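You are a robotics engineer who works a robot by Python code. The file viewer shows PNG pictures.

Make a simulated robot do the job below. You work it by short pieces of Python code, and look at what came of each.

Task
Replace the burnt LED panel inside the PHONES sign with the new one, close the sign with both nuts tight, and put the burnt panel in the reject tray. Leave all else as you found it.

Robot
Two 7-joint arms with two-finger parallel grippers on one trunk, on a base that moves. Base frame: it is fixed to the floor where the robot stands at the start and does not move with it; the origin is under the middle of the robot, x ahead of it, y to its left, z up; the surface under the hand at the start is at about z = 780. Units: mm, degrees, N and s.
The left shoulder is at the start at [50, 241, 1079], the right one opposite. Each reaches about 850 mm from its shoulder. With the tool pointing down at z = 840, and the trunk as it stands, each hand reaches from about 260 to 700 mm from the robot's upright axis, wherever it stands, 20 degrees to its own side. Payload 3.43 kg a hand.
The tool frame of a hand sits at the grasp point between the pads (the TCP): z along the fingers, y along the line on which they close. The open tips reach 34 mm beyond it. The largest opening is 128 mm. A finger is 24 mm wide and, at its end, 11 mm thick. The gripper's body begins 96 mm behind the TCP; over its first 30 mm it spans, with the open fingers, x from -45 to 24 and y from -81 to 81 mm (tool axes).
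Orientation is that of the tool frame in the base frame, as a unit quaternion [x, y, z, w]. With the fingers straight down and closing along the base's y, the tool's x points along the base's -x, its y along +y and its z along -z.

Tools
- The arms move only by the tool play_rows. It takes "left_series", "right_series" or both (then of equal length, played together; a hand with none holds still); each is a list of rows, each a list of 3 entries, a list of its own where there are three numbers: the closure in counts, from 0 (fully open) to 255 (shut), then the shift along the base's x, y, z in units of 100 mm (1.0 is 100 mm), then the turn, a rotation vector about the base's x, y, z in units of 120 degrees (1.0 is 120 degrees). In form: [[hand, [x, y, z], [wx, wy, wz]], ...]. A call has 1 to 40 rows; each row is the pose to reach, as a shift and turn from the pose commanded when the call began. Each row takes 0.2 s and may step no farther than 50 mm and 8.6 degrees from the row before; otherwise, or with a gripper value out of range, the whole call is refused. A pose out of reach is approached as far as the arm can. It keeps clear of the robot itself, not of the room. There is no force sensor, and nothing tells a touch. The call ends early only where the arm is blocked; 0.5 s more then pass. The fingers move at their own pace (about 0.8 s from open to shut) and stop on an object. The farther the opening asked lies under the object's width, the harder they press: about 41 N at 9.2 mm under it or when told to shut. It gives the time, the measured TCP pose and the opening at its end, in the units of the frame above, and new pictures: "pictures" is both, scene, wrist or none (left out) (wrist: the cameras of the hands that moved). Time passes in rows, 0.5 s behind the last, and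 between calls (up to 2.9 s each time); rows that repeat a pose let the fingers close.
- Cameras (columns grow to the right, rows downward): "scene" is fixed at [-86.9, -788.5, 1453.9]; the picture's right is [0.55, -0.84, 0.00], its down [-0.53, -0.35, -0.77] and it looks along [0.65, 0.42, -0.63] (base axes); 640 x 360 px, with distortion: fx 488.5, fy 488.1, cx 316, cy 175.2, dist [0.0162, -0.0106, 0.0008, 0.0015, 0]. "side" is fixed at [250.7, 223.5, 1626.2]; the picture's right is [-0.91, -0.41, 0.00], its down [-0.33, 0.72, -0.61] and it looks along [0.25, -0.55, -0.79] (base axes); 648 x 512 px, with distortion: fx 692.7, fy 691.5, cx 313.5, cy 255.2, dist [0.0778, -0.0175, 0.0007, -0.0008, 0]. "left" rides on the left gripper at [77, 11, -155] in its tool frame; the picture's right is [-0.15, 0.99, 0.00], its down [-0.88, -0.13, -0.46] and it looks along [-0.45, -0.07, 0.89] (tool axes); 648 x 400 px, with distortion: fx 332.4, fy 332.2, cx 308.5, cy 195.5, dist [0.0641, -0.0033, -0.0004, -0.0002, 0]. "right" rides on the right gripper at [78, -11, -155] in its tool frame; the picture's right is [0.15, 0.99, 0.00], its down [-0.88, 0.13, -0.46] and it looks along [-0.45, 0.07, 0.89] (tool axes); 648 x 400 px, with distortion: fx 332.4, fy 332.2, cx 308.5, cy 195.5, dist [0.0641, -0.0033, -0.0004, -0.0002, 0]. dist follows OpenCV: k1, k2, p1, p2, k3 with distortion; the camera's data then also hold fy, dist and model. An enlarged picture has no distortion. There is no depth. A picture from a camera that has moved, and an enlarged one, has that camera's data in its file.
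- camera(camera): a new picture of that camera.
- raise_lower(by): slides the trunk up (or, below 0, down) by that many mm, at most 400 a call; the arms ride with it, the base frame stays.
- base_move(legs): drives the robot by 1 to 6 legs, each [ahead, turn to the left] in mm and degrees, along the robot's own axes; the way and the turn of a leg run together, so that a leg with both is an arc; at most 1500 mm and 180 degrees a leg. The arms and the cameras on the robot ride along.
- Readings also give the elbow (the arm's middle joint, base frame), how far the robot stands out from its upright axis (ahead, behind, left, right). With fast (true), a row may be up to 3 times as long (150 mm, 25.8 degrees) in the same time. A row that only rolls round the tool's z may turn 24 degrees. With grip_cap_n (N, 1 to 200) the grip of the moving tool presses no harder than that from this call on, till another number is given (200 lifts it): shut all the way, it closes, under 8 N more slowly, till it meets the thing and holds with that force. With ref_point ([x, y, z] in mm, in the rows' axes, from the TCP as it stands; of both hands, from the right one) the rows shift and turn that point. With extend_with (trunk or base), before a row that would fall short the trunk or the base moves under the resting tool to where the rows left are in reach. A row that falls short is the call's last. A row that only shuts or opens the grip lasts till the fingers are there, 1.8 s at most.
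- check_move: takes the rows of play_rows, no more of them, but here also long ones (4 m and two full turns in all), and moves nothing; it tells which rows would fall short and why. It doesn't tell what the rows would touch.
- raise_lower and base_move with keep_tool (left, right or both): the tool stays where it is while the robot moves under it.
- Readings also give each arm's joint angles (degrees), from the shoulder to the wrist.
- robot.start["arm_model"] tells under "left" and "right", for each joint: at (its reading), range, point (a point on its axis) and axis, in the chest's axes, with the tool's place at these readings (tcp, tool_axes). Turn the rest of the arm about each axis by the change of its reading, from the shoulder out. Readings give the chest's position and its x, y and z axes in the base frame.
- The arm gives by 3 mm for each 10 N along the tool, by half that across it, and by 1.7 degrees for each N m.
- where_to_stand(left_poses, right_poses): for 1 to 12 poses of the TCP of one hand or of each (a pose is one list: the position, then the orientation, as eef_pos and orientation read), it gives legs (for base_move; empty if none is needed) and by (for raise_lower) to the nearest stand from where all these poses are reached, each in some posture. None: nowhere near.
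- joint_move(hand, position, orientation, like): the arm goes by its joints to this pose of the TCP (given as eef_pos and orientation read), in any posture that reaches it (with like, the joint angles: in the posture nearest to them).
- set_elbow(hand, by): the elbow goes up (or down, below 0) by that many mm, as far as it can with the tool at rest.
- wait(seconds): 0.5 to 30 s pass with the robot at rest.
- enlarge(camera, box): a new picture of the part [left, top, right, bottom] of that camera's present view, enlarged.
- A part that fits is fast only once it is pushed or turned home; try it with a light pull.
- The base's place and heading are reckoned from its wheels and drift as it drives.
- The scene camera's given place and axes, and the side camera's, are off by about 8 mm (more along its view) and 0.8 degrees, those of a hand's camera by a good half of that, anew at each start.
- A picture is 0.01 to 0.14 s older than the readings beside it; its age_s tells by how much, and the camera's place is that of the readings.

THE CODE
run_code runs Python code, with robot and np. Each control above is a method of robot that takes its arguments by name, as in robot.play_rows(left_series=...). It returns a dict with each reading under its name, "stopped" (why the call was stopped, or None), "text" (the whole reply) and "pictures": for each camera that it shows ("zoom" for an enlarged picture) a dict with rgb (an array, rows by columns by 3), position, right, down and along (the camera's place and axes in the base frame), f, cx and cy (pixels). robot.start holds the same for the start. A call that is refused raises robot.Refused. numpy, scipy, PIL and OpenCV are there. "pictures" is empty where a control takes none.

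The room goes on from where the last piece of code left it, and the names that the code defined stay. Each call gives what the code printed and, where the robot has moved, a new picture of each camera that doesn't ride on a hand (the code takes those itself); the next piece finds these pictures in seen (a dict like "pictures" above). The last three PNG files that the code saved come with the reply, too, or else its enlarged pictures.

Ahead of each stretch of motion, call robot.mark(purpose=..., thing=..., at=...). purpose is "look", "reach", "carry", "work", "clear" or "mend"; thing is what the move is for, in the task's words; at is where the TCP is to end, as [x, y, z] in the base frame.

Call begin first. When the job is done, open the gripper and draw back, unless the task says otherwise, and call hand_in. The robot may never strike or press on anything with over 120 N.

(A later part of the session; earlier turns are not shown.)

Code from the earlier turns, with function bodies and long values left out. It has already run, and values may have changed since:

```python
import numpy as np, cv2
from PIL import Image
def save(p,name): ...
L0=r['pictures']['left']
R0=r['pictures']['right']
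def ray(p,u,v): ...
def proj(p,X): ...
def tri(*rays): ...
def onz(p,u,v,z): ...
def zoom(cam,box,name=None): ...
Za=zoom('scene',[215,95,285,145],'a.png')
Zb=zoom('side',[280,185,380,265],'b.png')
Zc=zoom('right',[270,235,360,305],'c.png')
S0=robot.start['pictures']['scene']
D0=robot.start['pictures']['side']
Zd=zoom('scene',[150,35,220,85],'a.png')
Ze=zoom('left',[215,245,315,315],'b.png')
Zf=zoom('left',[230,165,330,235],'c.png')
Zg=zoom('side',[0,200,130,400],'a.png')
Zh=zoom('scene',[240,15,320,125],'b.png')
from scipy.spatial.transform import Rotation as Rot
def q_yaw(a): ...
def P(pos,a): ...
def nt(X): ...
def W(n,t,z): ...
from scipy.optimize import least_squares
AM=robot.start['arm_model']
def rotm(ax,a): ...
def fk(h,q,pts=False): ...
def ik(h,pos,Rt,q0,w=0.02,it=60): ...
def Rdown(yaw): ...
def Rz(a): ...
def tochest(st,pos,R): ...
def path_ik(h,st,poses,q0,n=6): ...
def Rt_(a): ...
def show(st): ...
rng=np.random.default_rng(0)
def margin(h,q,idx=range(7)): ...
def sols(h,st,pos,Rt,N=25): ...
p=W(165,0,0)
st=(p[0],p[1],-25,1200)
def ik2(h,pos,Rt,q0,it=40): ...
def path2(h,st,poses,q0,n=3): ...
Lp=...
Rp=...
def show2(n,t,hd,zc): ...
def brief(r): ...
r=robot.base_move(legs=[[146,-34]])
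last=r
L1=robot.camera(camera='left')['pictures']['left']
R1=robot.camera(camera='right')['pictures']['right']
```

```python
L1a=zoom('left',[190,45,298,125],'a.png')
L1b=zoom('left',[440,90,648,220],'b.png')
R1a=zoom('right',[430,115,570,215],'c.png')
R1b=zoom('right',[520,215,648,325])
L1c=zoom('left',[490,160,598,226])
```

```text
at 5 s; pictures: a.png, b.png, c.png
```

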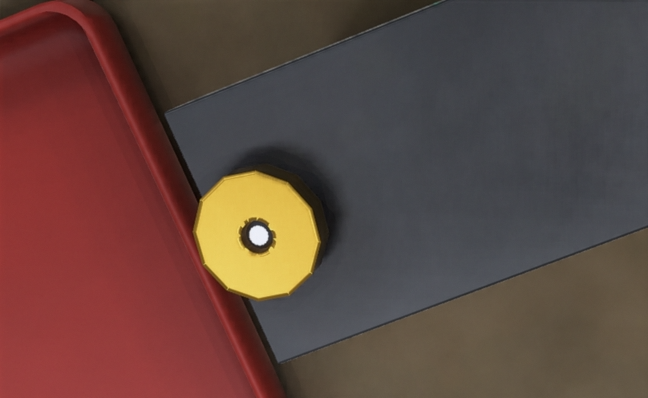

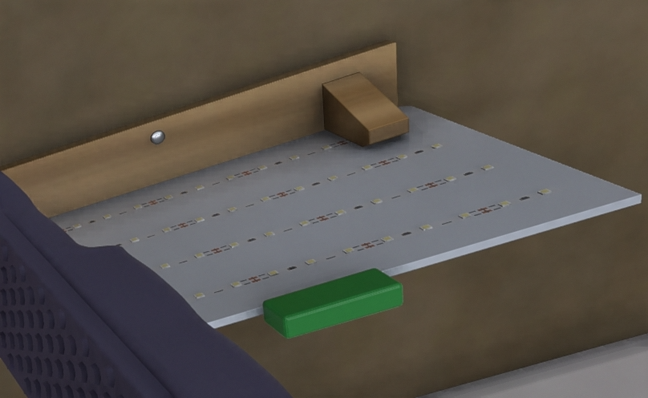

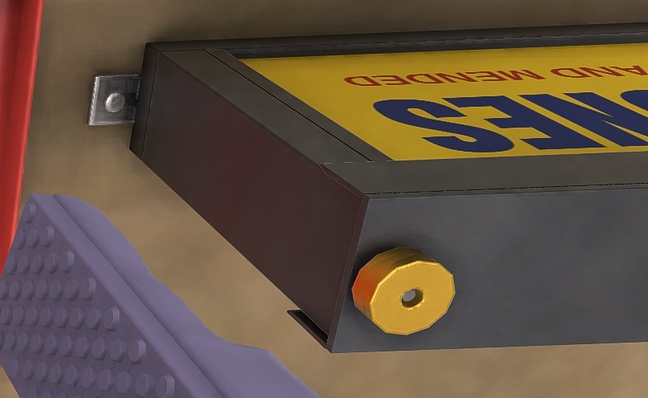

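```python
save(R1b,'a.png'); save(L1c,'b.png'); S1a=zoom('scene',[110,20,250,100],'c.png')
```

```text
at 5 s; pictures: a.png, b.png, c.png
```

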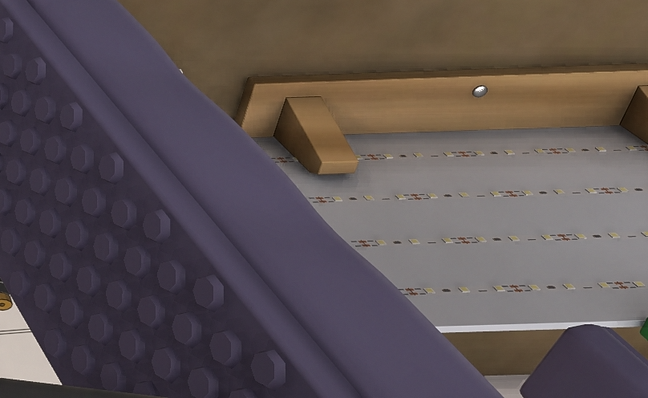

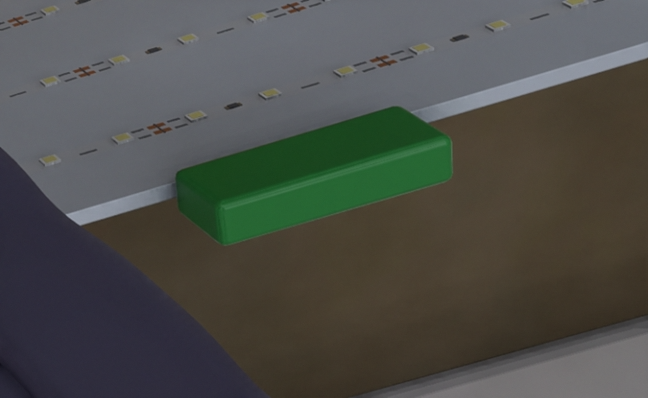

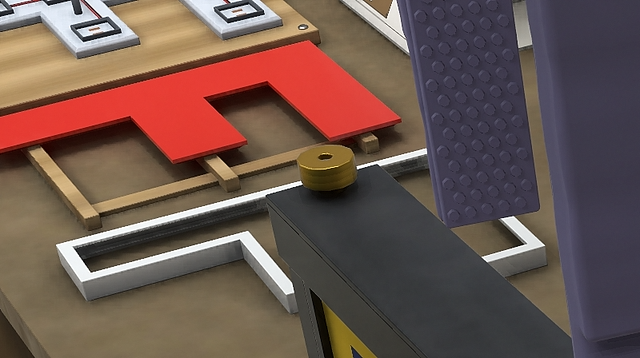

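```python
D1=seen['side']
OBS=[]  # (name, cam, epoch, pic, u, v, sigma_px)
def ob(name,cam,pic,u,v,s=1.5,ep=1): OBS.append((name,cam,ep,{k:v_ for k,v_ in pic.items() if k!='rgb'},u,v,s))
for name,l in {
 'nutR':[('scene',Za,287,139,1),('side',Zb,282,233,1),('right',Zc,298,221,0),('left',L1a,256,236,1),('right',R1a,412,299,1)],
 'capBR':[('scene',Za,418,183,1),('side',Zb,223,178,1),('right',Zc,161,240,0),('left',L1a,279,364,1),('right',R1a,331,352,1)],
 'capFR':[('scene',Za,213,257,1),('side',Zb,431,338,1),('right',Zc,327,19,0),('left',L1a,165,113,1),('right',R1a,367,197,1)],
 'nutL':[('scene',Zd,293,142,1)],
 'capFL':[('scene',Zd,199,205,1),('left',Ze,381,176,0)],
 'capBL':[('scene',Zd,377,155,1),('left',L1,524.5,7,1)],
 'sscrew':[('scene',Zh,297,275,1),('side',Zg,153,389,1),('left',L1b,157,137,1),('right',R1b,479,91,1)],
 'footR':[('right',R1a,115,102,1),('right',R0,297,176,0),('scene',S0,261,210,1)],
 'panTL':[('scene',Zh,232,37,1),('left',L1b,641,195,1)],
 'panTR':[('scene',Zh,415,157,1),('side',Zg,264,50,1)],
 'boardBL':[('scene',S0,303,134,1),('left',L1,380,157,1),('side',D1,148,288,1)],
 'boardBR':[('scene',S0,439,232,1),('right',R1,314,250,1),('side',D1,337,146,1)],
 'tabFR':[('side',D0,545,208,1),('right',R1,224,92,1)],
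 }.items():
    for cam,pic,u,v,ep in l: ob(name,cam,pic,u,v,1.5 if pic['f']>900 else 0.8,ep)
CAMS=['scene','side','left','right']
def corr(pic,c,e0=None):
    Rc=np.array([pic['right'],pic['down'],pic['along']]).T
    U,_,Vt=np.linalg.svd(Rc); Rc=U@Vt
    pos=np.array(pic['position'])+Rc@c[:3]; Rn=Rc@Rot.from_rotvec(np.radians(c[3:])).as_matrix()
    if e0 is not None:
        Q=Rz(e0[2]); pos=Q@pos+np.array([e0[0],e0[1],0]); Rn=Q@Rn
    p=dict(pic); p.update(position=pos,right=Rn[:,0],down=Rn[:,1],along=Rn[:,2]); return p
EXTRA=[]; TOOLOBS=[]
CAL={c:np.zeros(6) for c in CAMS}; PTS={}
def BA(verbose=True):
    global CAL,PTS,E0
    names=sorted({o[0] for o in OBS})
    X0=[]
    for n in names:
        if n in PTS: X0.append(PTS[n]); continue
        os_=[o for o in OBS if o[0]==n]
        X0.append(tri(*[ray(o[3],o[4],o[5]) for o in os_])[0] if len(os_)>1 else onz(os_[0][3],os_[0][4],os_[0][5],985))
    x0=np.r_[np.concatenate([CAL[c] for c in CAMS]),np.zeros(3),np.ravel(X0)]
    def res(x,split=False):
        C={c:x[6*i:6*i+6] for i,c in enumerate(CAMS)}; e0=x[24:27]; Pn={n:x[27+3*i:30+3*i] for i,n in enumerate(names)}
        r=[]
        for n,cam,ep,pic,u,v,s in OBS:
            p=corr(pic,C[cam],e0 if ep==0 else None)
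            dist=np.linalg.norm(Pn[n]-p['position'])
            sg=np.hypot(s,(0.6 if cam in('left','right') else 0.3)*pic['f']/dist+ (0.001*pic['f'] if cam in('left','right') else 0))
            r+=list((proj(p,Pn[n])[0]-[u,v])/sg)
        for cam,pic,X,u,v,s in TOOLOBS:
            r+=list((proj(corr(pic,C[cam]),X)[0]-[u,v])/s)
        k=len(r)
        for c in CAMS:
            sp,sa=((6,0.6) if c in('scene','side') else (3,0.35))
            r+=list(C[c][:3]/sp)+list(C[c][3:]/sa)
        r+=list(e0/[3,3,0.3])
        for f in EXTRA: r+=list(np.atleast_1d(f(Pn)))
        return np.array(r)
    s=least_squares(res,x0,loss='soft_l1',f_scale=2.0)
    x=s.x; CAL={c:x[6*i:6*i+6] for i,c in enumerate(CAMS)}; E0=x[24:27]; PTS={n:x[27+3*i:30+3*i] for i,n in enumerate(names)}
    cov=np.linalg.inv(s.jac.T@s.jac); sd=np.sqrt(np.diag(cov))
    if verbose:
        print('cost',round(s.cost,1),'E0',E0)
        for c in CAMS: print(c,CAL[c])
        for i,n in enumerate(names): print(n,PTS[n],'nt',nt(PTS[n]),'sd',sd[27+3*i:30+3*i])
        rr=res(x)
        print('big',[(OBS[i][0],OBS[i][1],np.round(rr[2*i:2*i+2],1)) for i in range(len(OBS)) if np.abs(rr[2*i:2*i+2]).max()>2])
EXTRA.append(lambda P:[(P['nutL'][2]-P['nutR'][2])/0.5]+[(P[a][2]-P['capFR'][2])/0.4 for a in ('capFL','capBL','capBR')]+[(P['panTL'][2]-P['panTR'][2])/0.5,(P['boardBL'][2]-P['tabFR'][2])/1.5,(P['boardBR'][2]-P['tabFR'][2])/1.5])
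BA()
```

```text
cost 25.3 E0 [-0.87 -1.38 -0.13]
scene [ 3.64 -5.82  8.98 -0.16 -0.34  0.61]
side [-9.26  4.35 -9.61  0.58  0.46  0.86]
left [-2.36 -2.31 -8.2   0.21  0.07  0.39]
right [-3.17  0.05  7.14 -0.03 -0.19 -0.28]
boardBL [ 726.38 -221.46  775.74] nt [756.45  66.77 775.74] sd [5.63 3.56 6.94]
boardBR [ 586.27 -623.24  776.2 ] nt [ 777.05 -358.23  776.2 ] sd [4.98 4.21 7.02]
capBL [609.79 -12.06 971.9 ] nt [569.91 217.25 971.9 ] sd [4.22 3.7  4.67]
capBR [ 489.47 -301.17  971.8 ] nt [566.65 -95.88 971.8 ] sd [3.36 2.62 4.65]
capFL [557.31  10.55 971.83] nt [512.78 218.55 971.83] sd [3.94 3.6  4.64]
capFR [ 436.43 -279.09  971.87] nt [509.2  -95.28 971.87] sd [3.1  2.55 4.64]
footR [ 459.78 -299.23  775.42] nt [ 538.4  -105.2   775.42] sd [4.37 3.23 7.37]
nutL [578.99 -11.38 988.77] nt [541.09 206.34 988.77] sd [4.22 3.91 4.57]
nutR [ 467.58 -279.02  988.77] nt [538.05 -83.55 988.77] sd [3.22 2.57 4.55]
panTL [887.04  46.53 930.09] nt [805.02 375.43 930.09] sd [7.01 4.79 5.69]
panTR [ 783.21 -202.37  930.16] nt [801.99 105.76 930.16] sd [5.72 3.47 5.66]
sscrew [808.11 -67.12 779.63] nt [774.41 240.5  779.63] sd [6.32 4.02 6.93]
tabFR [ 213.78 -621.39  775.62] nt [ 430.99 -496.06  775.62] sd [3.49 4.28 6.98]
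big []
at 5 s; pictures: none, as the robot has not moved
```

```python
FLa=zoom('left',[150,150,258,217],'a.png'); FLb=zoom('left',[380,125,488,192],'b.png')
FRa=zoom('right',[125,110,233,177]); FRb=zoom('right',[385,145,493,212])
Image.fromarray(np.vstack([FRa['rgb'],FRb['rgb']])).save('c.png')
def pose(r,h): return np.array(r[h+'_eef_pos'],float), Rot.from_quat(r[h+'_orientation']).as_matrix()
for h,pa,pb in (('left',FLa,FLb),('right',FRa,FRb)):
    p,R=pose(last,h)
    print(h,proj(pa,[p+R@np.array([x,-64,34]) for x in (12,-12)]),proj(pb,[p+R@np.array([x,64,34]) for x in (12,-12)]))
    print(R.T@(pa['position']-p), R.T@pa['right'],R.T@pa['down'],R.T@pa['along'])
```

```text
left [[310.56  91.26]
 [374.95 296.66]] [[224.67  61.04]
 [225.15 285.19]]
[  77.26   11.1  -154.44] [-0.15  0.99  0.  ] [-0.88 -0.13 -0.45] [-0.45 -0.07  0.89]
right [[453.55 128.  ]
 [452.66 351.  ]] [[184.96 100.96]
 [120.75 306.04]]
[  76.3  -10.8 -156.7] [0.15 0.99 0.  ] [-0.88  0.13 -0.46] [-0.45  0.07  0.89]
at 5 s; pictures: a.png, b.png, c.png
```

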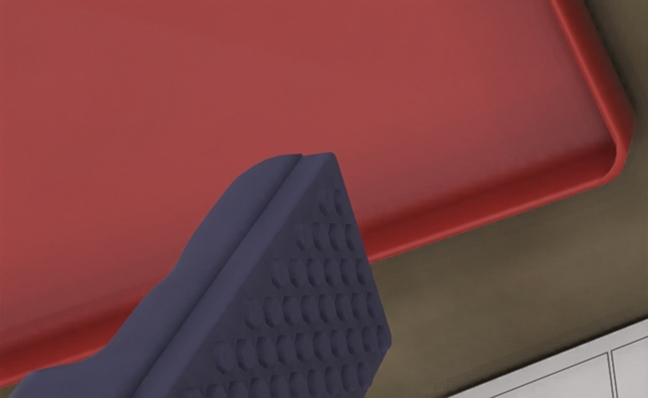

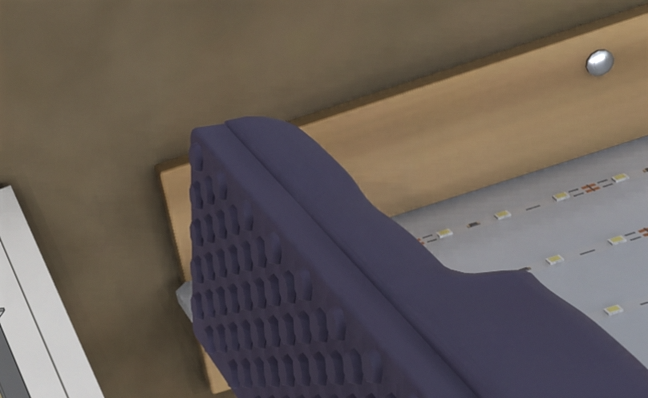

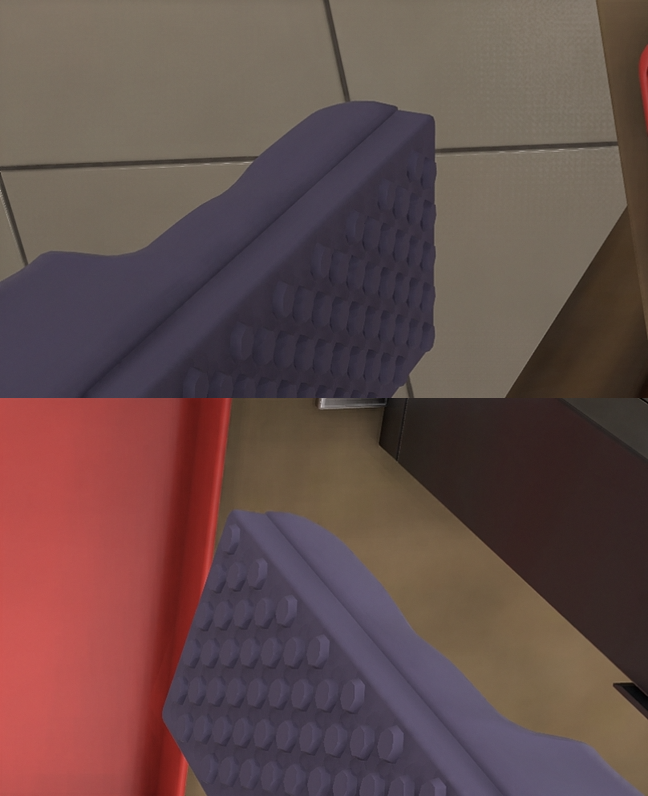

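```python
r=robot.camera(camera='left'); print(r.keys(), r['text'])
def Rq(q): return Rot.from_quat(q).as_matrix()
MOUNT={'left':(np.array([77.,11,-155]),),'right':(np.array([78.,-11,-155]),)}
def toolpic(h,pic,p,R):
    d={k:v for k,v in pic.items() if k!='rgb'}
    d.update(position=R.T@(pic['position']-p),right=R.T@pic['right'],down=R.T@pic['down'],along=R.T@pic['along']); return d
for h,pic in (('left',L0),('right',R0)):
    p,R=pose(robot.start,h); d=toolpic(h,pic,p,R); print(h,d['position'],np.round(np.array([d['right'],d['down'],d['along']]),4).tolist())
    MOUNT[h]={k:d[k] for k in ('position','right','down','along')}
def intool(h,pic):
    d={k:v for k,v in pic.items() if k!='rgb'}; d.update(MOUNT[h]); return d
TOOLOBS.clear()
for h,pic,y,pts in (('left',FLa,-64,[(333,153),(391,345)]),('left',FLb,64,[(191,130),(194,325)]),('right',FRa,-64,[(434,115),(433,345)]),('right',FRb,64,[(231,114),(163,316)])):
    for x,(u,v) in zip((11.5,-11.5),pts): TOOLOBS.append((h,intool(h,pic),np.array([x,y*1.005,34.]),u,v,7))
BA()
for cam,pic,X,u,v,s in TOOLOBS: print(cam,proj(corr(pic,CAL[cam]),X)[0]-[u,v])
```

```text
dict_keys(['stopped', 'text', 'taken', 'pictures']) taken
left [  77.98   10.76 -154.4 ] [[-0.1457, 0.9893, -0.0007], [-0.8799, -0.1299, -0.457], [-0.4522, -0.0659, 0.8894]]
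right [  77.2  -11.6 -154.7] [[0.1453, 0.9894, -0.0007], [-0.8806, 0.1291, -0.4559], [-0.4509, 0.0669, 0.8901]]
cost 27.8 E0 [ 0.17 -1.75 -0.15]
scene [ 3.02 -7.91 12.   -0.16 -0.48  0.49]
side [ -8.04   5.45 -10.01   0.53   0.29   0.71]
left [-0.52 -4.28 -9.26  0.22  0.18  0.27]
right [-0.41  0.79  8.04  0.02 -0.05 -0.49]
boardBL [ 726.03 -217.46  776.55] nt [754.62  70.35 776.55] sd [3.2  2.11 3.84]
boardBR [ 587.65 -618.76  776.93] nt [ 776.65 -353.56  776.93] sd [3.06 2.7  3.93]
capBL [608.84  -8.86 972.61] nt [567.82 219.86 972.61] sd [1.68 1.61 1.69]
capBR [ 489.62 -297.84  972.52] nt [565.54 -92.74 972.52] sd [1.18 1.   1.63]
capFL [556.09  13.18 972.6 ] nt [510.66 220.54 972.6 ] sd [1.58 1.45 1.6 ]
capFR [ 436.62 -276.01  972.6 ] nt [508.22 -92.35 972.6 ] sd [1.06 0.94 1.61]
footR [ 460.22 -295.85  776.27] nt [ 537.54 -101.9   776.27] sd [3.02 2.04 5.15]
nutL [578.    -8.38 989.46] nt [539.06 208.75 989.46] sd [2.06 2.17 1.67]
nutR [ 467.68 -275.84  989.46] nt [536.96 -80.56 989.46] sd [1.1  0.95 1.59]
panTL [885.71  50.62 930.81] nt [802.25 378.72 930.81] sd [4.14 2.87 2.91]
panTR [ 782.52 -198.25  930.89] nt [799.8  109.33 930.89] sd [3.1  1.88 2.86]
sscrew [806.98 -63.05 780.61] nt [771.84 243.84 780.61] sd [3.63 2.28 3.94]
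tabFR [ 216.02 -618.27  776.39] nt [ 431.89 -492.33  776.39] sd [2.14 2.99 3.88]
big []
left [-0.9   0.38]
left [-0.25 -5.7 ]
left [ 1.29 -2.13]
left [0.64 4.6 ]
right [0.51 5.23]
right [ 0.4  -0.51]
right [ 0.25 -2.88]
right [0.3  0.15]
at 5 s; pictures: none, as the robot has not moved
```

```python
from scipy.spatial.transform import Slerp
CMD={h:list(pose(last,h)) for h in ('left','right')}
for h in CMD:
    yaw=np.degrees(np.arctan2(-CMD[h][1][1,0],-CMD[h][1][0,0])); CMD[h][1]=Rdown(yaw); print(h,yaw)
GRIP={'left':0,'right':0}
def cnt(gap): return float(np.clip(255*(1-gap/128),0,255))
def yaw_of(R): return np.degrees(np.arctan2(-R[1,0],-R[0,0]))
def stand(r):
    c=r['chest position']; return (c[0],c[1],r['robot x, y, heading'][2],c[2])
def plan(h,wps,vmax=40,wmax=7.5,blend=0,ease=True,nmin=2,n=None):
    """wps: list of (pos, R or ('yaw',delta), gap or None); returns list of (grip,pos,R) rows on one flowing path"""
    p0,R0_=CMD[h]; g0=GRIP[h]; Ps=[p0];Rs=[R0_];Gs=[g0];RV=[]
    for pos,R,gap in wps:
        pos=Ps[-1] if pos is None else np.array(pos,float)
        if R is None: rv=np.zeros(3)
        elif np.isscalar(R): rv=np.array([0,0,np.radians(R)])
        else: rv=Rot.from_matrix(R@Rs[-1].T).as_rotvec()
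        RV.append(rv);Ps.append(pos);Rs.append(Rot.from_rotvec(rv).as_matrix()@Rs[-1]);Gs.append(Gs[-1] if gap is None else cnt(gap))
    vm=np.broadcast_to(vmax,len(wps))
    c=[max(np.linalg.norm(Ps[i+1]-Ps[i])/vm[i],np.degrees(np.linalg.norm(RV[i]))/wmax,1e-3) for i in range(len(wps))]
    cum=np.r_[0,np.cumsum(c)];tot=cum[-1]
    N=n or max(nmin,int(np.ceil(tot+(1.5 if ease else 0))))
    w=np.ones(N)
    if ease and N>=4: w[0]=0.55; w[-1]=0.35; w[-2]=0.75
    s=np.cumsum(w)/w.sum()*tot
    def at(si):
        si=np.clip(si,0,tot); i=min(np.searchsorted(cum,si,side='right')-1,len(c)-1); f=(si-cum[i])/c[i]
        return Gs[i]+(Gs[i+1]-Gs[i])*f,Ps[i]+(Ps[i+1]-Ps[i])*f,Rot.from_rotvec(RV[i]*f).as_matrix()@Rs[i]
    rows=[]
    for si in s:
        g,p,R=at(si); b=min(blend,si,tot-si)
        if b>0: p=np.mean([at(si+d)[1] for d in np.linspace(-b,b,9)],0)
        rows.append((g,p,R))
    return rows
def ser(h,rows):
    p0,R0_=CMD[h]; out=[]; prev=np.zeros(3)
    for g,p,R in rows:
        rv=Rot.from_matrix(R@R0_.T).as_rotvec(); a=np.linalg.norm(rv)
        ax=rv/a if a>1e-6 else (prev/np.linalg.norm(prev) if np.linalg.norm(prev)>1e-6 else np.array([0,0,1.]))
        rv=min([rv+2*np.pi*k*ax for k in (-1,0,1)],key=lambda x:np.linalg.norm(x-prev)); prev=rv
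        out.append([int(round(g)),[float(x) for x in (p-p0)/100],[float(x) for x in np.degrees(rv)/120]])
    return out
def pad(a,b):
    a=list(a);b=list(b)
    while len(a)<len(b): a.append(a[-1])
    while len(b)<len(a): b.append(b[-1])
    return a,b
def kw(left,right):
    if left and right: left,right=pad(left,right)
    k={}
    if left: k['left_series']=ser('left',left)
    if right: k['right_series']=ser('right',right)
    return k
def check(left=None,right=None): print(robot.check_move(**kw(left,right))['text'])
def status(r,hs=('left','right')):
    if r['stopped']: print('STOPPED',r['stopped'], r['text'][:400])
    for h in hs:
        p,R=pose(r,h); e=np.degrees(Rot.from_matrix(R@CMD[h][1].T).as_rotvec())
        print(h,'t',r['time'],'nt',nt(p),'yaw %.1f'%yaw_of(R),'err nt',nt(p-CMD[h][0]),'rot',nt(e),'gap',r[h+'_finger_gap'],'q',np.round(r[h+'_joint angles']).astype(int).tolist(),'chest z',r['chest position'][2])
def play(left=None,right=None,quiet=False,**o):
    global last
    r=robot.play_rows(**kw(left,right),**o); last=r
    for h,rows in (('left',left),('right',right)):
        if rows: GRIP[h]=rows[-1][0]; CMD[h]=[rows[-1][1].copy(),rows[-1][2].copy()]
    first=r['text'].split('time:')[0].strip()
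    if first: print('MSG',first)
    if not quiet or r['stopped']: status(r,[h for h,x in (('left',left),('right',right)) if x])
    return r
st=stand(last)
for h,pos,yaw,q0 in (('left',PTS['nutL']+[0,0,60],-80,last['left_joint angles']),('right',PTS['nutR']+[0,0,120],108,[100,12,-98,93,-80,83,-160])):
    q,e=ik(h,*tochest(st,pos,Rdown(yaw)),q0); print(h,q,e)
qa=np.array(last['right_joint angles'])
for f in np.linspace(0,1,9):
    T,R=fk('right',qa+(q-qa)*f); print(nt(Rz(st[2])@T+[st[0],st[1],st[3]]),R[:,2])
rowsL=plan('left',[(PTS['nutL']+[0,0,60],Rdown(-80),56)]); check(left=rowsL)
rowsR=plan('right',[(PTS['nutR']+[0,0,60],Rdown(-70),56)]); check(right=rowsR)
```

```text
left -33.60712777170813
right -33.82643542054749
left [  95.22   67.35  -80.22  127.6   -79.38  100.26 -165.02] 0.001839913131533589
right [  88.08    5.19  -61.79  117.61  -91.11  115.   -172.  ] 182.57703556585236
[ 407.3  -342.57 1229.46] [ 0. -0. -1.]
[ 389.8  -397.95 1207.76] [ 0.05  0.15 -0.99]
[ 387.69 -415.32 1165.63] [ 0.07  0.31 -0.95]
[ 406.98 -393.49 1122.82] [ 0.04  0.44 -0.9 ]
[ 439.12 -338.2  1095.78] [-0.03  0.51 -0.86]
[ 468.32 -260.48 1089.84] [-0.1   0.5  -0.86]
[ 481.42 -174.29 1098.69] [-0.11  0.41 -0.91]
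[ 474.73  -93.41 1110.11] [-0.02  0.25 -0.97]
[ 454.72  -28.46 1113.9 ] [ 0.19  0.09 -0.98]
every row is in reach
right hand would fall short: row 8, 9, 10, 11 (row 8: joint 1, 2 at its end (1 is at the shoulder); short by 37.0 mm and 4.0 degrees; the last pose is in reach with the trunk moved by -150.0 mm; with extend_with the robot looks for a place from which the rows are in reach)
at 5 s; pictures: scene, side
```

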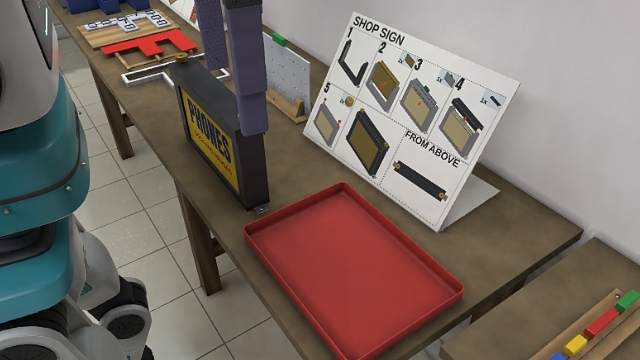

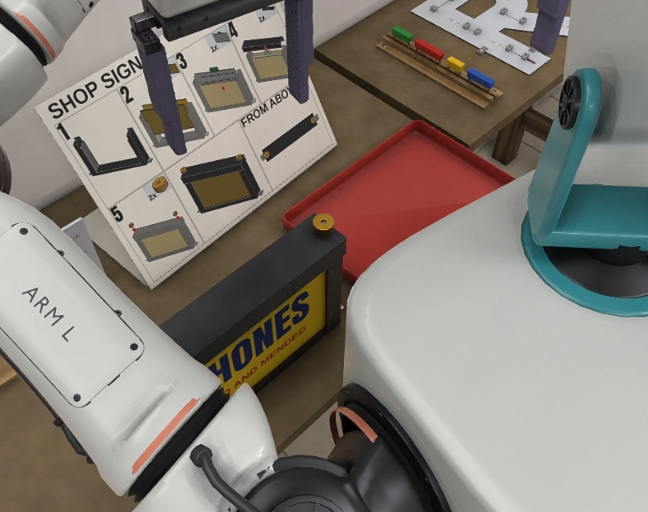

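```python
robot.mark(purpose='reach',thing='left nut',at=[578,-8,1009])
r=play(left=rowsL,pictures='wrist')
L2=r['pictures']['left']; save(L2,'a.png')
print(toolpic('left',L2,*pose(r,'left'))['position'])
def around(cam,pic,X,w=108):
    u,v=proj(corr(pic,CAL[cam]),X)[0]; H,Wd=pic['rgb'].shape[:2]; hh=w*H/Wd
    l=int(np.clip(u-w/2,0,Wd-w)); t=int(np.clip(v-hh/2,0,H-hh)); return [l,t,l+int(w),t+int(hh)]
L2a=zoom('left',around('left',L2,PTS['nutL'],160),'b.png')
print(proj(corr(L2a,CAL['left']),[PTS[k] for k in ('nutL','capFL','capBL')]))
st=stand(last)
print(ik(h,*tochest(st,PTS['nutR']+[0,0,90],Rdown(58)),[100,12,-98,93,-80,83,160]))
```

```text
left t 6.8 nt [ 538.63  207.92 1049.3 ] yaw -79.9 err nt [-0.42 -0.83 -0.16] rot [-0.22  0.07  0.07] gap 55.7 q [103, 68, -89, 128, -78, 97, -166] chest z 1212.8
[  77.22   11.99 -153.54]
[[326.29 202.99]
 [205.32  51.27]
 [492.52 175.79]]
(array([108.48,  16.1 , -92.47,  98.05, -72.05,  90.2 , 169.99]), np.float64(0.12494552845455195))
at 7 s; pictures: scene, side, a.png, b.png
```

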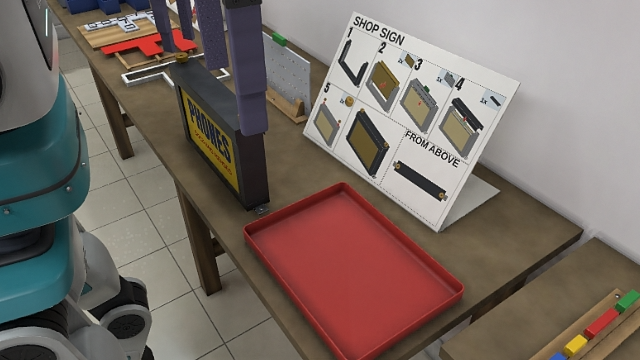

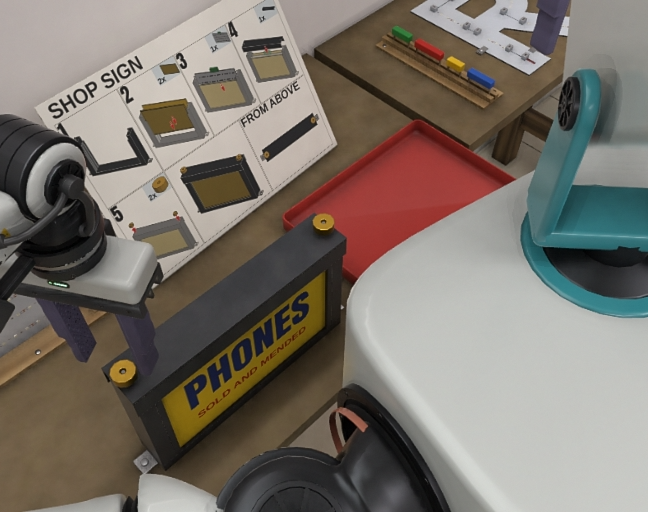

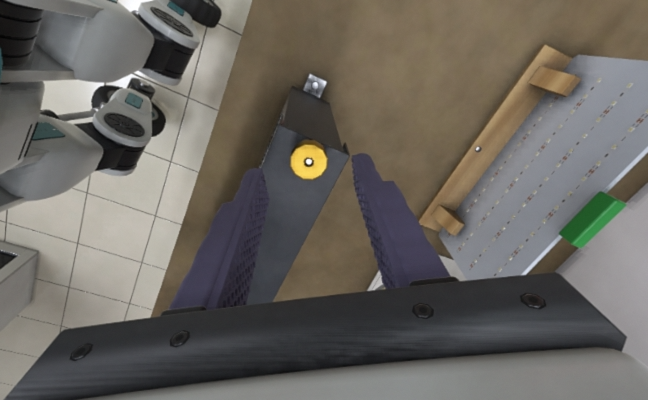

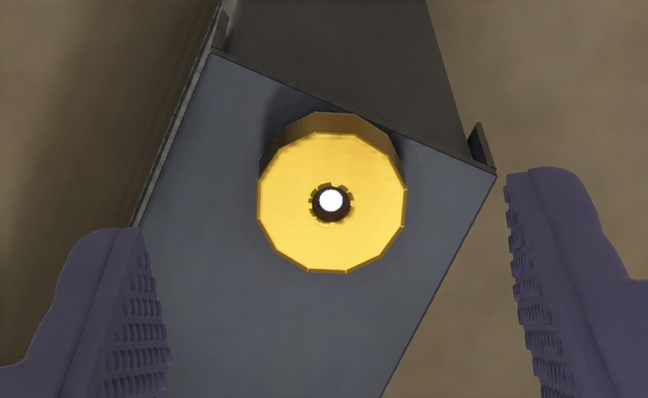

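```python
ob('nutL','left',L2a,331.5,203.5); ob('capFL','left',L2a,211,53); ob('capBL','left',L2a,496,176)
L2b=zoom('left',[430,30,648,270],'a.png')
D2a=zoom('side',[80,340,220,485],'b.png')
robot.mark(purpose='reach',thing='right nut',at=[468,-276,1009])
tgt=PTS['nutR']+[0,0,90]
r=robot.joint_move(hand='right',position=[float(x) for x in tgt],orientation=[float(x) for x in q_yaw(65)],like=[104,16,-92,98,-76,90,163]); last=r
CMD['right']=[tgt.copy(),Rdown(65)]
print(r['text'])
R2=robot.camera(camera='right')['pictures']['right']
R2a=zoom('right',around('right',R2,PTS['nutR'],160),'c.png')
print(proj(corr(R2a,CAL['right']),[PTS[k] for k in ('nutR','capFR','capBR')]))
```

```text
Traceback (most recent call last):
  File "code20", line 7, in <module>
    r=robot.joint_move(hand='right',position=[float(x) for x in tgt],orientation=[float(x) for x in q_yaw(65)],like=[104,16,-92,98,-76,90,163]); last=r
Refused: it found no way there; nothing moved
at 7 s; pictures: scene, side, a.png, b.png
```

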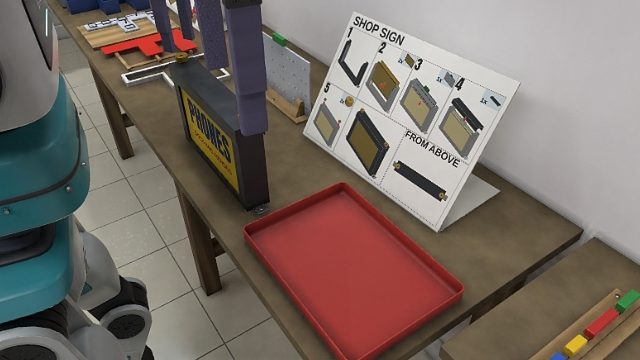

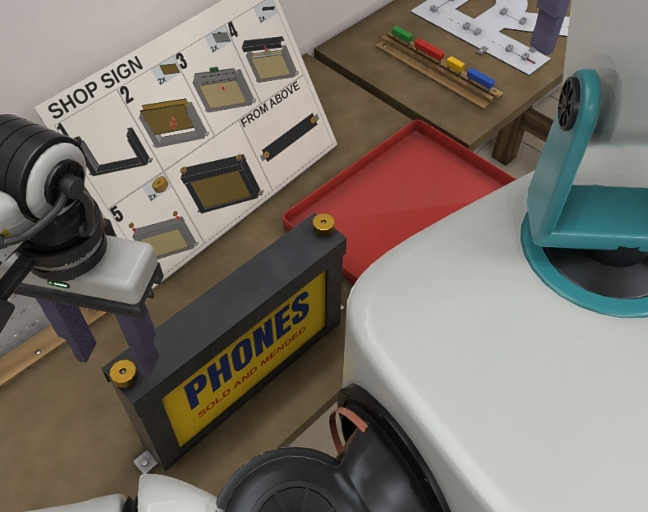

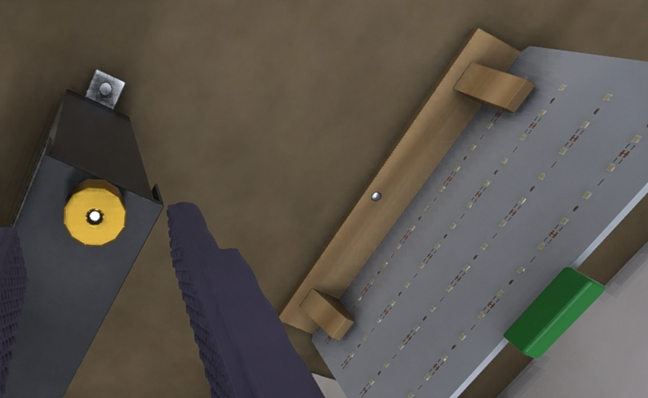

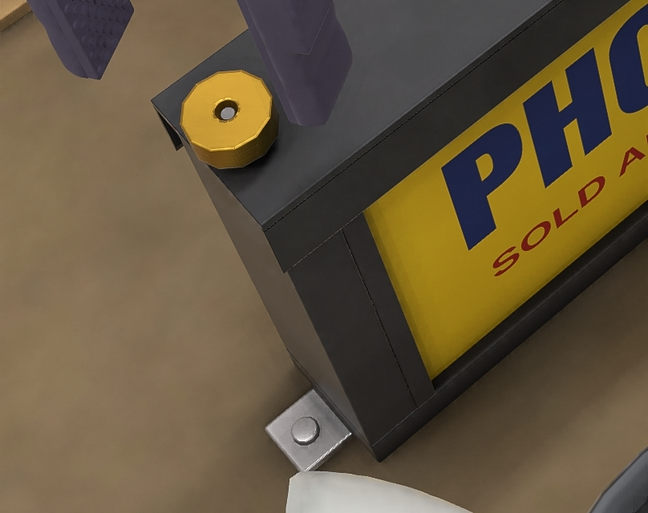

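```python
ob('nutL','side',D2a,226,110); ob('capFL','side',D2a,262,225); ob('capBL','side',D2a,151,100); ob('footL','side',D2a,305,430); ob('footL','left',L2b,106,89); ob('footL','left',Zf,373,238,ep=0); ob('sscrew','left',L2b,376,196)
BA()
def world(h,q,st):
    T,R,pt,ax=fk(h,q,True); Q=Rz(st[2]); o=np.array([st[0],st[1],st[3]])
    return Q@T+o,Q@R,[Q@p+o for p in pt]
qa=np.array(last['right_joint angles'])
def jpath(qb,show=True):
    A=world('right',qa,st)[0];B=world('right',qb,st)[0]; dev=0;zmin=1e9
    for f in np.linspace(0,1,11):
        T,R,pt=world('right',qa+(qb-qa)*f,st); d=(B-A)/np.linalg.norm(B-A); s=np.clip((T-A)@d,0,np.linalg.norm(B-A))
        dv=np.linalg.norm(T-A-s*d); dev=max(dev,dv); zmin=min(zmin,T[2])
        if show: print(nt(T),R[:,2],round(dv),'cam',nt(T+R@[100,0,-155]),'el',nt(pt[3]))
    return dev,min(A[2],B[2])-zmin
qb,e=ik('right',*tochest(st,tgt,Rdown(65)),[104,16,-92,98,-76,90,163]); print(qb,jpath(qb))
```

```text
cost 31.2 E0 [ 0.71 -1.94 -0.14]
scene [ 3.05 -6.56 13.88 -0.05 -0.48  0.52]
side [-9.76  2.95 -3.83  0.44  0.42  1.  ]
left [-0.06 -4.48 -9.54  0.14  0.05  0.29]
right [-0.55  0.86  8.28  0.05 -0.03 -0.36]
boardBL [ 724.94 -219.01  778.18] nt [754.2   68.5  778.18] sd [2.07 1.72 3.01]
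boardBR [ 585.99 -618.08  778.02] nt [ 774.85 -353.56  778.02] sd [2.5  2.41 3.1 ]
capBL [609.39  -8.9  972.96] nt [568.35 220.03 972.96] sd [0.65 0.75 1.28]
capBR [ 489.43 -298.28  973.02] nt [565.53 -93.22 973.02] sd [0.77 0.81 1.27]
capFL [556.76  12.98 973.02] nt [511.35 220.6  973.02] sd [0.67 0.73 1.27]
capFR [ 436.79 -276.35  973.04] nt [508.51 -92.6  973.04] sd [0.73 0.77 1.25]
footL [587.19  10.61 782.4 ] nt [540.46 229.8  782.4 ] sd [1.54 1.18 4.25]
footR [ 460.16 -295.97  777.34] nt [ 537.52 -102.04  777.34] sd [2.74 1.88 4.72]
nutL [578.6   -8.39 989.8 ] nt [539.61 208.97 989.8 ] sd [0.67 0.76 1.28]
nutR [ 467.67 -276.28  989.9 ] nt [537.11 -80.97 989.9 ] sd [0.72 0.75 1.26]
panTL [883.34  48.16 933.17] nt [800.98 375.56 933.17] sd [2.51 1.84 2.31]
panTR [ 779.82 -200.24  933.25] nt [798.05 106.47 933.25] sd [1.57 1.36 2.26]
sscrew [804.49 -65.74 784.68] nt [770.54 240.42 784.68] sd [1.49 1.27 2.45]
tabFR [ 216.12 -615.56  777.54] nt [ 430.97 -489.77  777.54] sd [2.03 2.9  3.07]
big [('tabFR', 'right', array([2.1, 0.4]))]
[ 407.83 -342.73 1230.12] [-0. -0. -1.] 0 cam [ 309.9  -322.44 1385.11] el [ 142.18 -472.25 1410.79]
[ 400.92 -391.5  1221.57] [ 0.15  0.1  -0.98] 50 cam [ 322.25 -336.36 1379.04] el [ 101.23 -501.12 1362.54]
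[ 401.49 -418.55 1196.56] [ 0.28  0.21 -0.94] 83 cam [ 365.1  -368.48 1370.32] el [  83.64 -522.96 1303.85]
[ 416.19 -419.83 1164.1 ] [ 0.37  0.32 -0.87] 102 cam [ 423.51 -410.82 1348.19] el [  92.02 -536.93 1244.19]
[ 444.03 -394.75 1134.63] [ 0.4   0.44 -0.8 ] 113 cam [ 488.54 -439.96 1307.84] el [ 124.85 -542.11 1193.27]
[ 477.58 -346.59 1115.22] [ 0.38  0.54 -0.75] 110 cam [ 551.03 -436.71 1258.43] el [ 176.8  -537.53 1159.32]
[ 507.03 -282.48 1106.69] [ 0.3   0.6  -0.74] 90 cam [ 598.15 -399.95 1215.87] el [ 239.63 -522.38 1147.62]
[ 525.26 -212.66 1104.07] [ 0.19  0.59 -0.79] 59 cam [ 619.21 -344.58 1192.36] el [ 303.66 -496.22 1159.69]
[ 531.58 -148.95 1100.26] [ 0.08  0.48 -0.87] 28 cam [ 611.78 -287.27 1192.25] el [ 359.52 -459.22 1193.11]
[ 532.18 -102.4  1091.09] [ 0.01  0.28 -0.96] 5 cam [ 580.17 -233.89 1211.22] el [ 399.61 -412.22 1242.09]
[ 536.96  -80.56 1079.46] [ 0.  0. -1.] 0 cam [ 531.72 -180.42 1234.46] el [ 419.25 -356.84 1298.66]
[106.44  16.12 -90.14  98.01 -73.73  92.15 163.58] (np.float64(113.41636131402294), np.float64(0.0))
at 7 s; pictures: none, as the robot has not moved
```

```python
tgt=PTS['nutR']+[0,0,90]
done=False
for yaw,like in [(80,[100,16,-88,98,-78,92,148]),(80,[112,16,-100,98,-68,84,148]),(110,[104,16,-92,98,-76,90,118]),(158,[104,16,-92,98,-76,90,70]),(-150,[104,16,-92,98,-76,90,18]),(-112,[104,16,-92,98,-76,90,-20]),(-34,[104,16,-92,98,-76,90,-98])]:
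    try:
        r=robot.joint_move(hand='right',position=[float(x) for x in tgt],orientation=[float(x) for x in q_yaw(yaw)],like=like); last=r
        CMD['right']=[tgt.copy(),Rdown(yaw)]; done=True; print(yaw,r['text']); break
    except robot.Refused as e: print(yaw,e)
if done:
    R2=robot.camera(camera='right')['pictures']['right']; save(R2,'b.png')
    R2a=zoom('right',around('right',R2,PTS['nutR'],160),'c.png')
    print(proj(corr(R2a,CAL['right']),[PTS[k] for k in ('nutR','capFR','capBR')]))
```

```text
80 it found no way there; nothing moved
80 it found no way there; nothing moved
110 it found no way there; nothing moved
158 it found no way there; nothing moved
-150 it found no way there; nothing moved
-112 it found no way there; nothing moved
-34 it found no way there; nothing moved
at 7 s; pictures: scene, side
```

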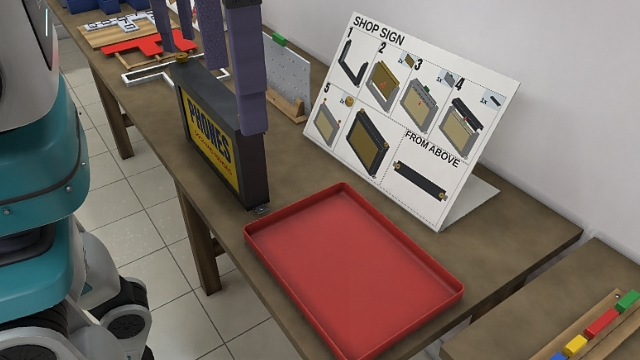

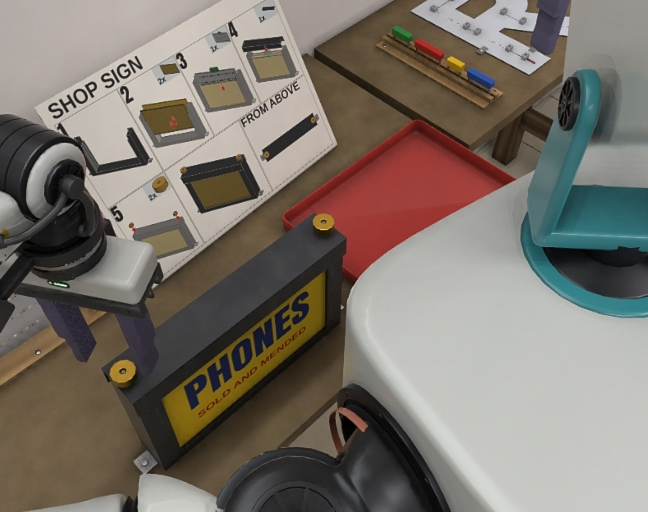

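```python
done=False
for dz,yaw in [(90,65),(90,-112),(90,-34),(150,65),(150,-112),(150,-34)]:
    tgt=PTS['nutR']+[0,0,dz]
    try:
        r=robot.joint_move(hand='right',position=[float(x) for x in tgt],orientation=[float(x) for x in q_yaw(yaw)]); last=r
        CMD['right']=[tgt.copy(),Rdown(yaw)]; done=True; print(dz,yaw,r['text']); break
    except robot.Refused as e: print(dz,yaw,e)
if done:
    R2=robot.camera(camera='right')['pictures']['right']; save(R2,'b.png')
    R2a=zoom('right',around('right',R2,PTS['nutR'],160),'c.png')
    print(proj(corr(R2a,CAL['right']),[PTS[k] for k in ('nutR','capFR','capBR')]))
```

```text
90 65 it found no way there; nothing moved
90 -112 it found no way there; nothing moved
90 -34 it found no way there; nothing moved
150 65 it found no way there; nothing moved
150 -112 it found no way there; nothing moved
150 -34 it found no way there; nothing moved
at 7 s; pictures: scene, side
```

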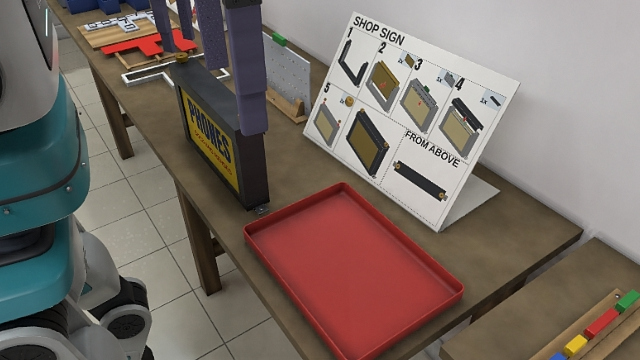

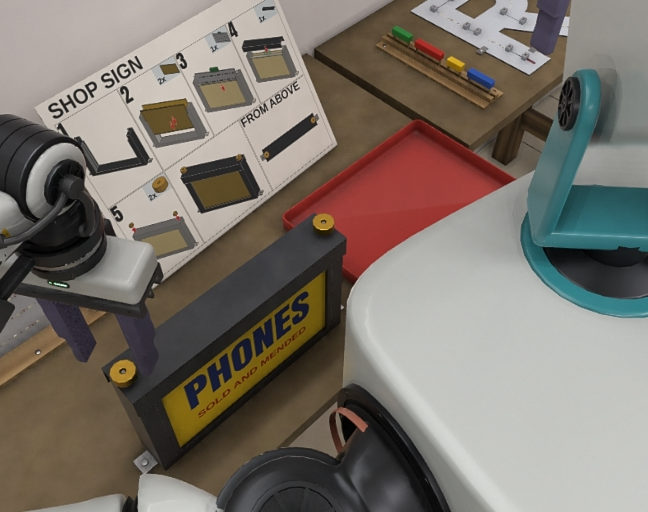

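```python
def long_rows(h,wps):
    rows=[];R=CMD[h][1];g=GRIP[h]
    for pos,Rn in wps:
        R=Rz(Rn)@R if np.isscalar(Rn) else Rn
        rows.append((g,np.array(pos,float),R))
    return rows
print(nt(CMD['right'][0]),yaw_of(CMD['right'][1]))
for via in [None,W(330,-370,1047),W(373,-520,1037),W(400,-400,1000),W(400,-345,950),W(450,-450,1050),W(350,-450,950)]:
    for dy in (0,-78):
        wps=([(via,dy/2)] if via is not None else [])+[(PTS['nutR']+[0,0,70],dy/2)]
        print(None if via is None else nt(via),dy,end=' : '); check(right=long_rows('right',wps))
```

```text
[ 405.69 -343.43 1228.4 ] -33.82643542054749
None 0 : right hand would fall short: row 1 (row 1: joint 1, 2 at its end (1 is at the shoulder); short by 110.0 mm and 0.0 degrees; another posture of the arm reaches the last pose; with extend_with the robot looks for a place from which the rows are in reach)
None -78 : right hand would fall short: row 1 (row 1: joint 1, 2 at its end (1 is at the shoulder); short by 110.0 mm and 12.0 degrees; another posture of the arm reaches the last pose; with extend_with the robot looks for a place from which the rows are in reach)
[ 330. -370. 1047.] 0 : right hand would fall short: row 2 (row 2: joint 1, 2 at its end (1 is at the shoulder); short by 98.0 mm and 0.0 degrees; another posture of the arm reaches the last pose; with extend_with the robot looks for a place from which the rows are in reach)
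[ 330. -370. 1047.] -78 : every row is in reach
[ 373. -520. 1037.] 0 : right hand would fall short: row 2 (row 2: joint 1, 2 at its end (1 is at the shoulder); short by 98.0 mm and 0.0 degrees; another posture of the arm reaches the last pose; with extend_with the robot looks for a place from which the rows are in reach)
[ 373. -520. 1037.] -78 : right hand would fall short: row 2 (row 2: joint 1, 2 at its end (1 is at the shoulder); short by 98.0 mm and 8.0 degrees; another posture of the arm reaches the last pose; with extend_with the robot looks for a place from which the rows are in reach)
[ 400. -400. 1000.] 0 : right hand would fall short: row 2 (row 2: joint 1, 2 at its end (1 is at the shoulder); short by 98.0 mm and 0.0 degrees; another posture of the arm reaches the last pose; with extend_with the robot looks for a place from which the rows are in reach)
[ 400. -400. 1000.] -78 : right hand would fall short: row 2 (row 2: joint 1, 2 at its end (1 is at the shoulder); short by 98.0 mm and 11.0 degrees; another posture of the arm reaches the last pose; with extend_with the robot looks for a place from which the rows are in reach)
[ 400. -345.  950.] 0 : right hand would fall short: row 2 (row 2: joint 1, 2 at its end (1 is at the shoulder); short by 106.0 mm and 0.0 degrees; another posture of the arm reaches the last pose; with extend_with the robot looks for a place from which the rows are in reach)
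[ 400. -345.  950.] -78 : right hand would fall short: row 2 (row 2: joint 1, 2 at its end (1 is at the shoulder); short by 106.0 mm and 13.0 degrees; another posture of the arm reaches the last pose; with extend_with the robot looks for a place from which the rows are in reach)
[ 450. -450. 1050.] 0 : right hand would fall short: row 2 (row 2: joint 1, 2 at its end (1 is at the shoulder); short by 99.0 mm and 0.0 degrees; another posture of the arm reaches the last pose; with extend_with the robot looks for a place from which the rows are in reach)
[ 450. -450. 1050.] -78 : right hand would fall short: row 2 (row 2: joint 1, 2 at its end (1 is at the shoulder); short by 99.0 mm and 10.0 degrees; another posture of the arm reaches the last pose; with extend_with the robot looks for a place from which the rows are in reach)
[ 350. -450.  950.] 0 : every row is in reach
[ 350. -450.  950.] -78 : every row is in reach
at 7 s; pictures: scene, side
```

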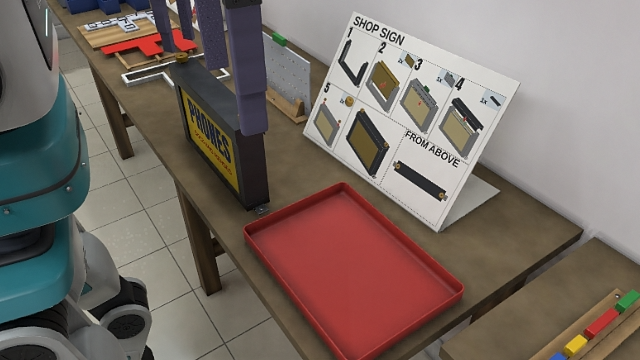

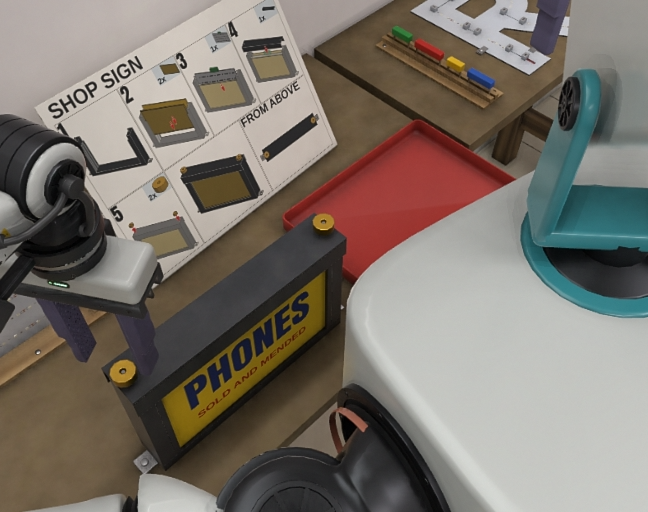

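```python
def ok(left=None,right=None):
    t=robot.check_move(**kw(left,right))['text']; return t.startswith('every row'),t
goal=PTS['nutR']+[0,0,60]
res={}
for z in (1060,1020,980):
    for n_,t_ in [(330,-330),(330,-370),(330,-410),(360,-340),(360,-380),(360,-420)]:
        via=W(n_,t_,z)
        rows=plan('right',[(via,-100,90),(W(480,-170,1065),-110,56),(goal,-51,56)],wmax=8,blend=1.0)
        o,t=ok(right=rows); res[(n_,t_,z)]=o; print(n_,t_,z,len(rows),t[:150])
```

```text
330 -330 1060 35 right hand would fall short: row 29, 30, 31, 32, 33, 34, 35 (row 29: joint 1, 2 at its end (1 is at the shoulder); short by 14.0 mm and 6.0 degrees; a
330 -370 1060 35 right hand would fall short: row 29, 30, 31, 32, 33, 34, 35 (row 29: joint 1, 2 at its end (1 is at the shoulder); short by 14.0 mm and 6.0 degrees; a
330 -410 1060 35 right hand would fall short: row 29, 30, 31, 32, 33, 34, 35 (row 29: joint 1, 2 at its end (1 is at the shoulder); short by 15.0 mm and 6.0 degrees; a
360 -340 1060 35 right hand would fall short: row 29, 30, 31, 32, 33, 34, 35 (row 29: joint 1, 2 at its end (1 is at the shoulder); short by 14.0 mm and 6.0 degrees; a
360 -380 1060 35 right hand would fall short: row 29, 30, 31, 32, 33, 34, 35 (row 29: joint 1, 2 at its end (1 is at the shoulder); short by 14.0 mm and 6.0 degrees; a
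360 -420 1060 35 right hand would fall short: row 29, 30, 31, 32, 33, 34, 35 (row 29: joint 1, 2 at its end (1 is at the shoulder); short by 15.0 mm and 6.0 degrees; a
330 -330 1020 35 right hand would fall short: row 13, 14, 15, 29, 30, 31, 32, 33, 34, 35 (row 13: joint 4 at its end (1 is at the shoulder); short by 15.0 mm and 8.0 d
330 -370 1020 35 right hand would fall short: row 29, 30, 31, 32, 33, 34, 35 (row 29: joint 1, 2 at its end (1 is at the shoulder); short by 14.0 mm and 6.0 degrees; a
330 -410 1020 35 right hand would fall short: row 29, 30, 31, 32, 33, 34, 35 (row 29: joint 1, 2 at its end (1 is at the shoulder); short by 15.0 mm and 6.0 degrees; a
360 -340 1020 35 right hand would fall short: row 29, 30, 31, 32, 33, 34, 35 (row 29: joint 1, 2 at its end (1 is at the shoulder); short by 14.0 mm and 6.0 degrees; a
360 -380 1020 35 right hand would fall short: row 29, 30, 31, 32, 33, 34, 35 (row 29: joint 1, 2 at its end (1 is at the shoulder); short by 14.0 mm and 6.0 degrees; a
360 -420 1020 35 right hand would fall short: row 29, 30, 31, 32, 33, 34, 35 (row 29: joint 1, 2 at its end (1 is at the shoulder); short by 14.0 mm and 6.0 degrees; a
330 -330 980 35 right hand would fall short: row 12, 13, 14, 15, 29, 30, 31, 32, 33, 34, 35 (row 12: joint 4 at its end (1 is at the shoulder); short by 18.0 mm and 7
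330 -370 980 35 right hand would fall short: row 29, 30, 31, 32, 33, 34, 35 (row 29: joint 1, 2 at its end (1 is at the shoulder); short by 14.0 mm and 6.0 degrees; a
330 -410 980 35 right hand would fall short: row 29, 30, 31, 32, 33, 34, 35 (row 29: joint 1, 2 at its end (1 is at the shoulder); short by 15.0 mm and 6.0 degrees; a
360 -340 980 35 right hand would fall short: row 29, 30, 31, 32, 33, 34, 35 (row 29: joint 1, 2 at its end (1 is at the shoulder); short by 14.0 mm and 6.0 degrees; a
360 -380 980 35 right hand would fall short: row 29, 30, 31, 32, 33, 34, 35 (row 29: joint 1, 2 at its end (1 is at the shoulder); short by 14.0 mm and 6.0 degrees; a
360 -420 980 35 right hand would fall short: row 29, 30, 31, 32, 33, 34, 35 (row 29: joint 1, 2 at its end (1 is at the shoulder); short by 14.0 mm and 6.0 degrees; a
at 7 s; pictures: scene, side
```

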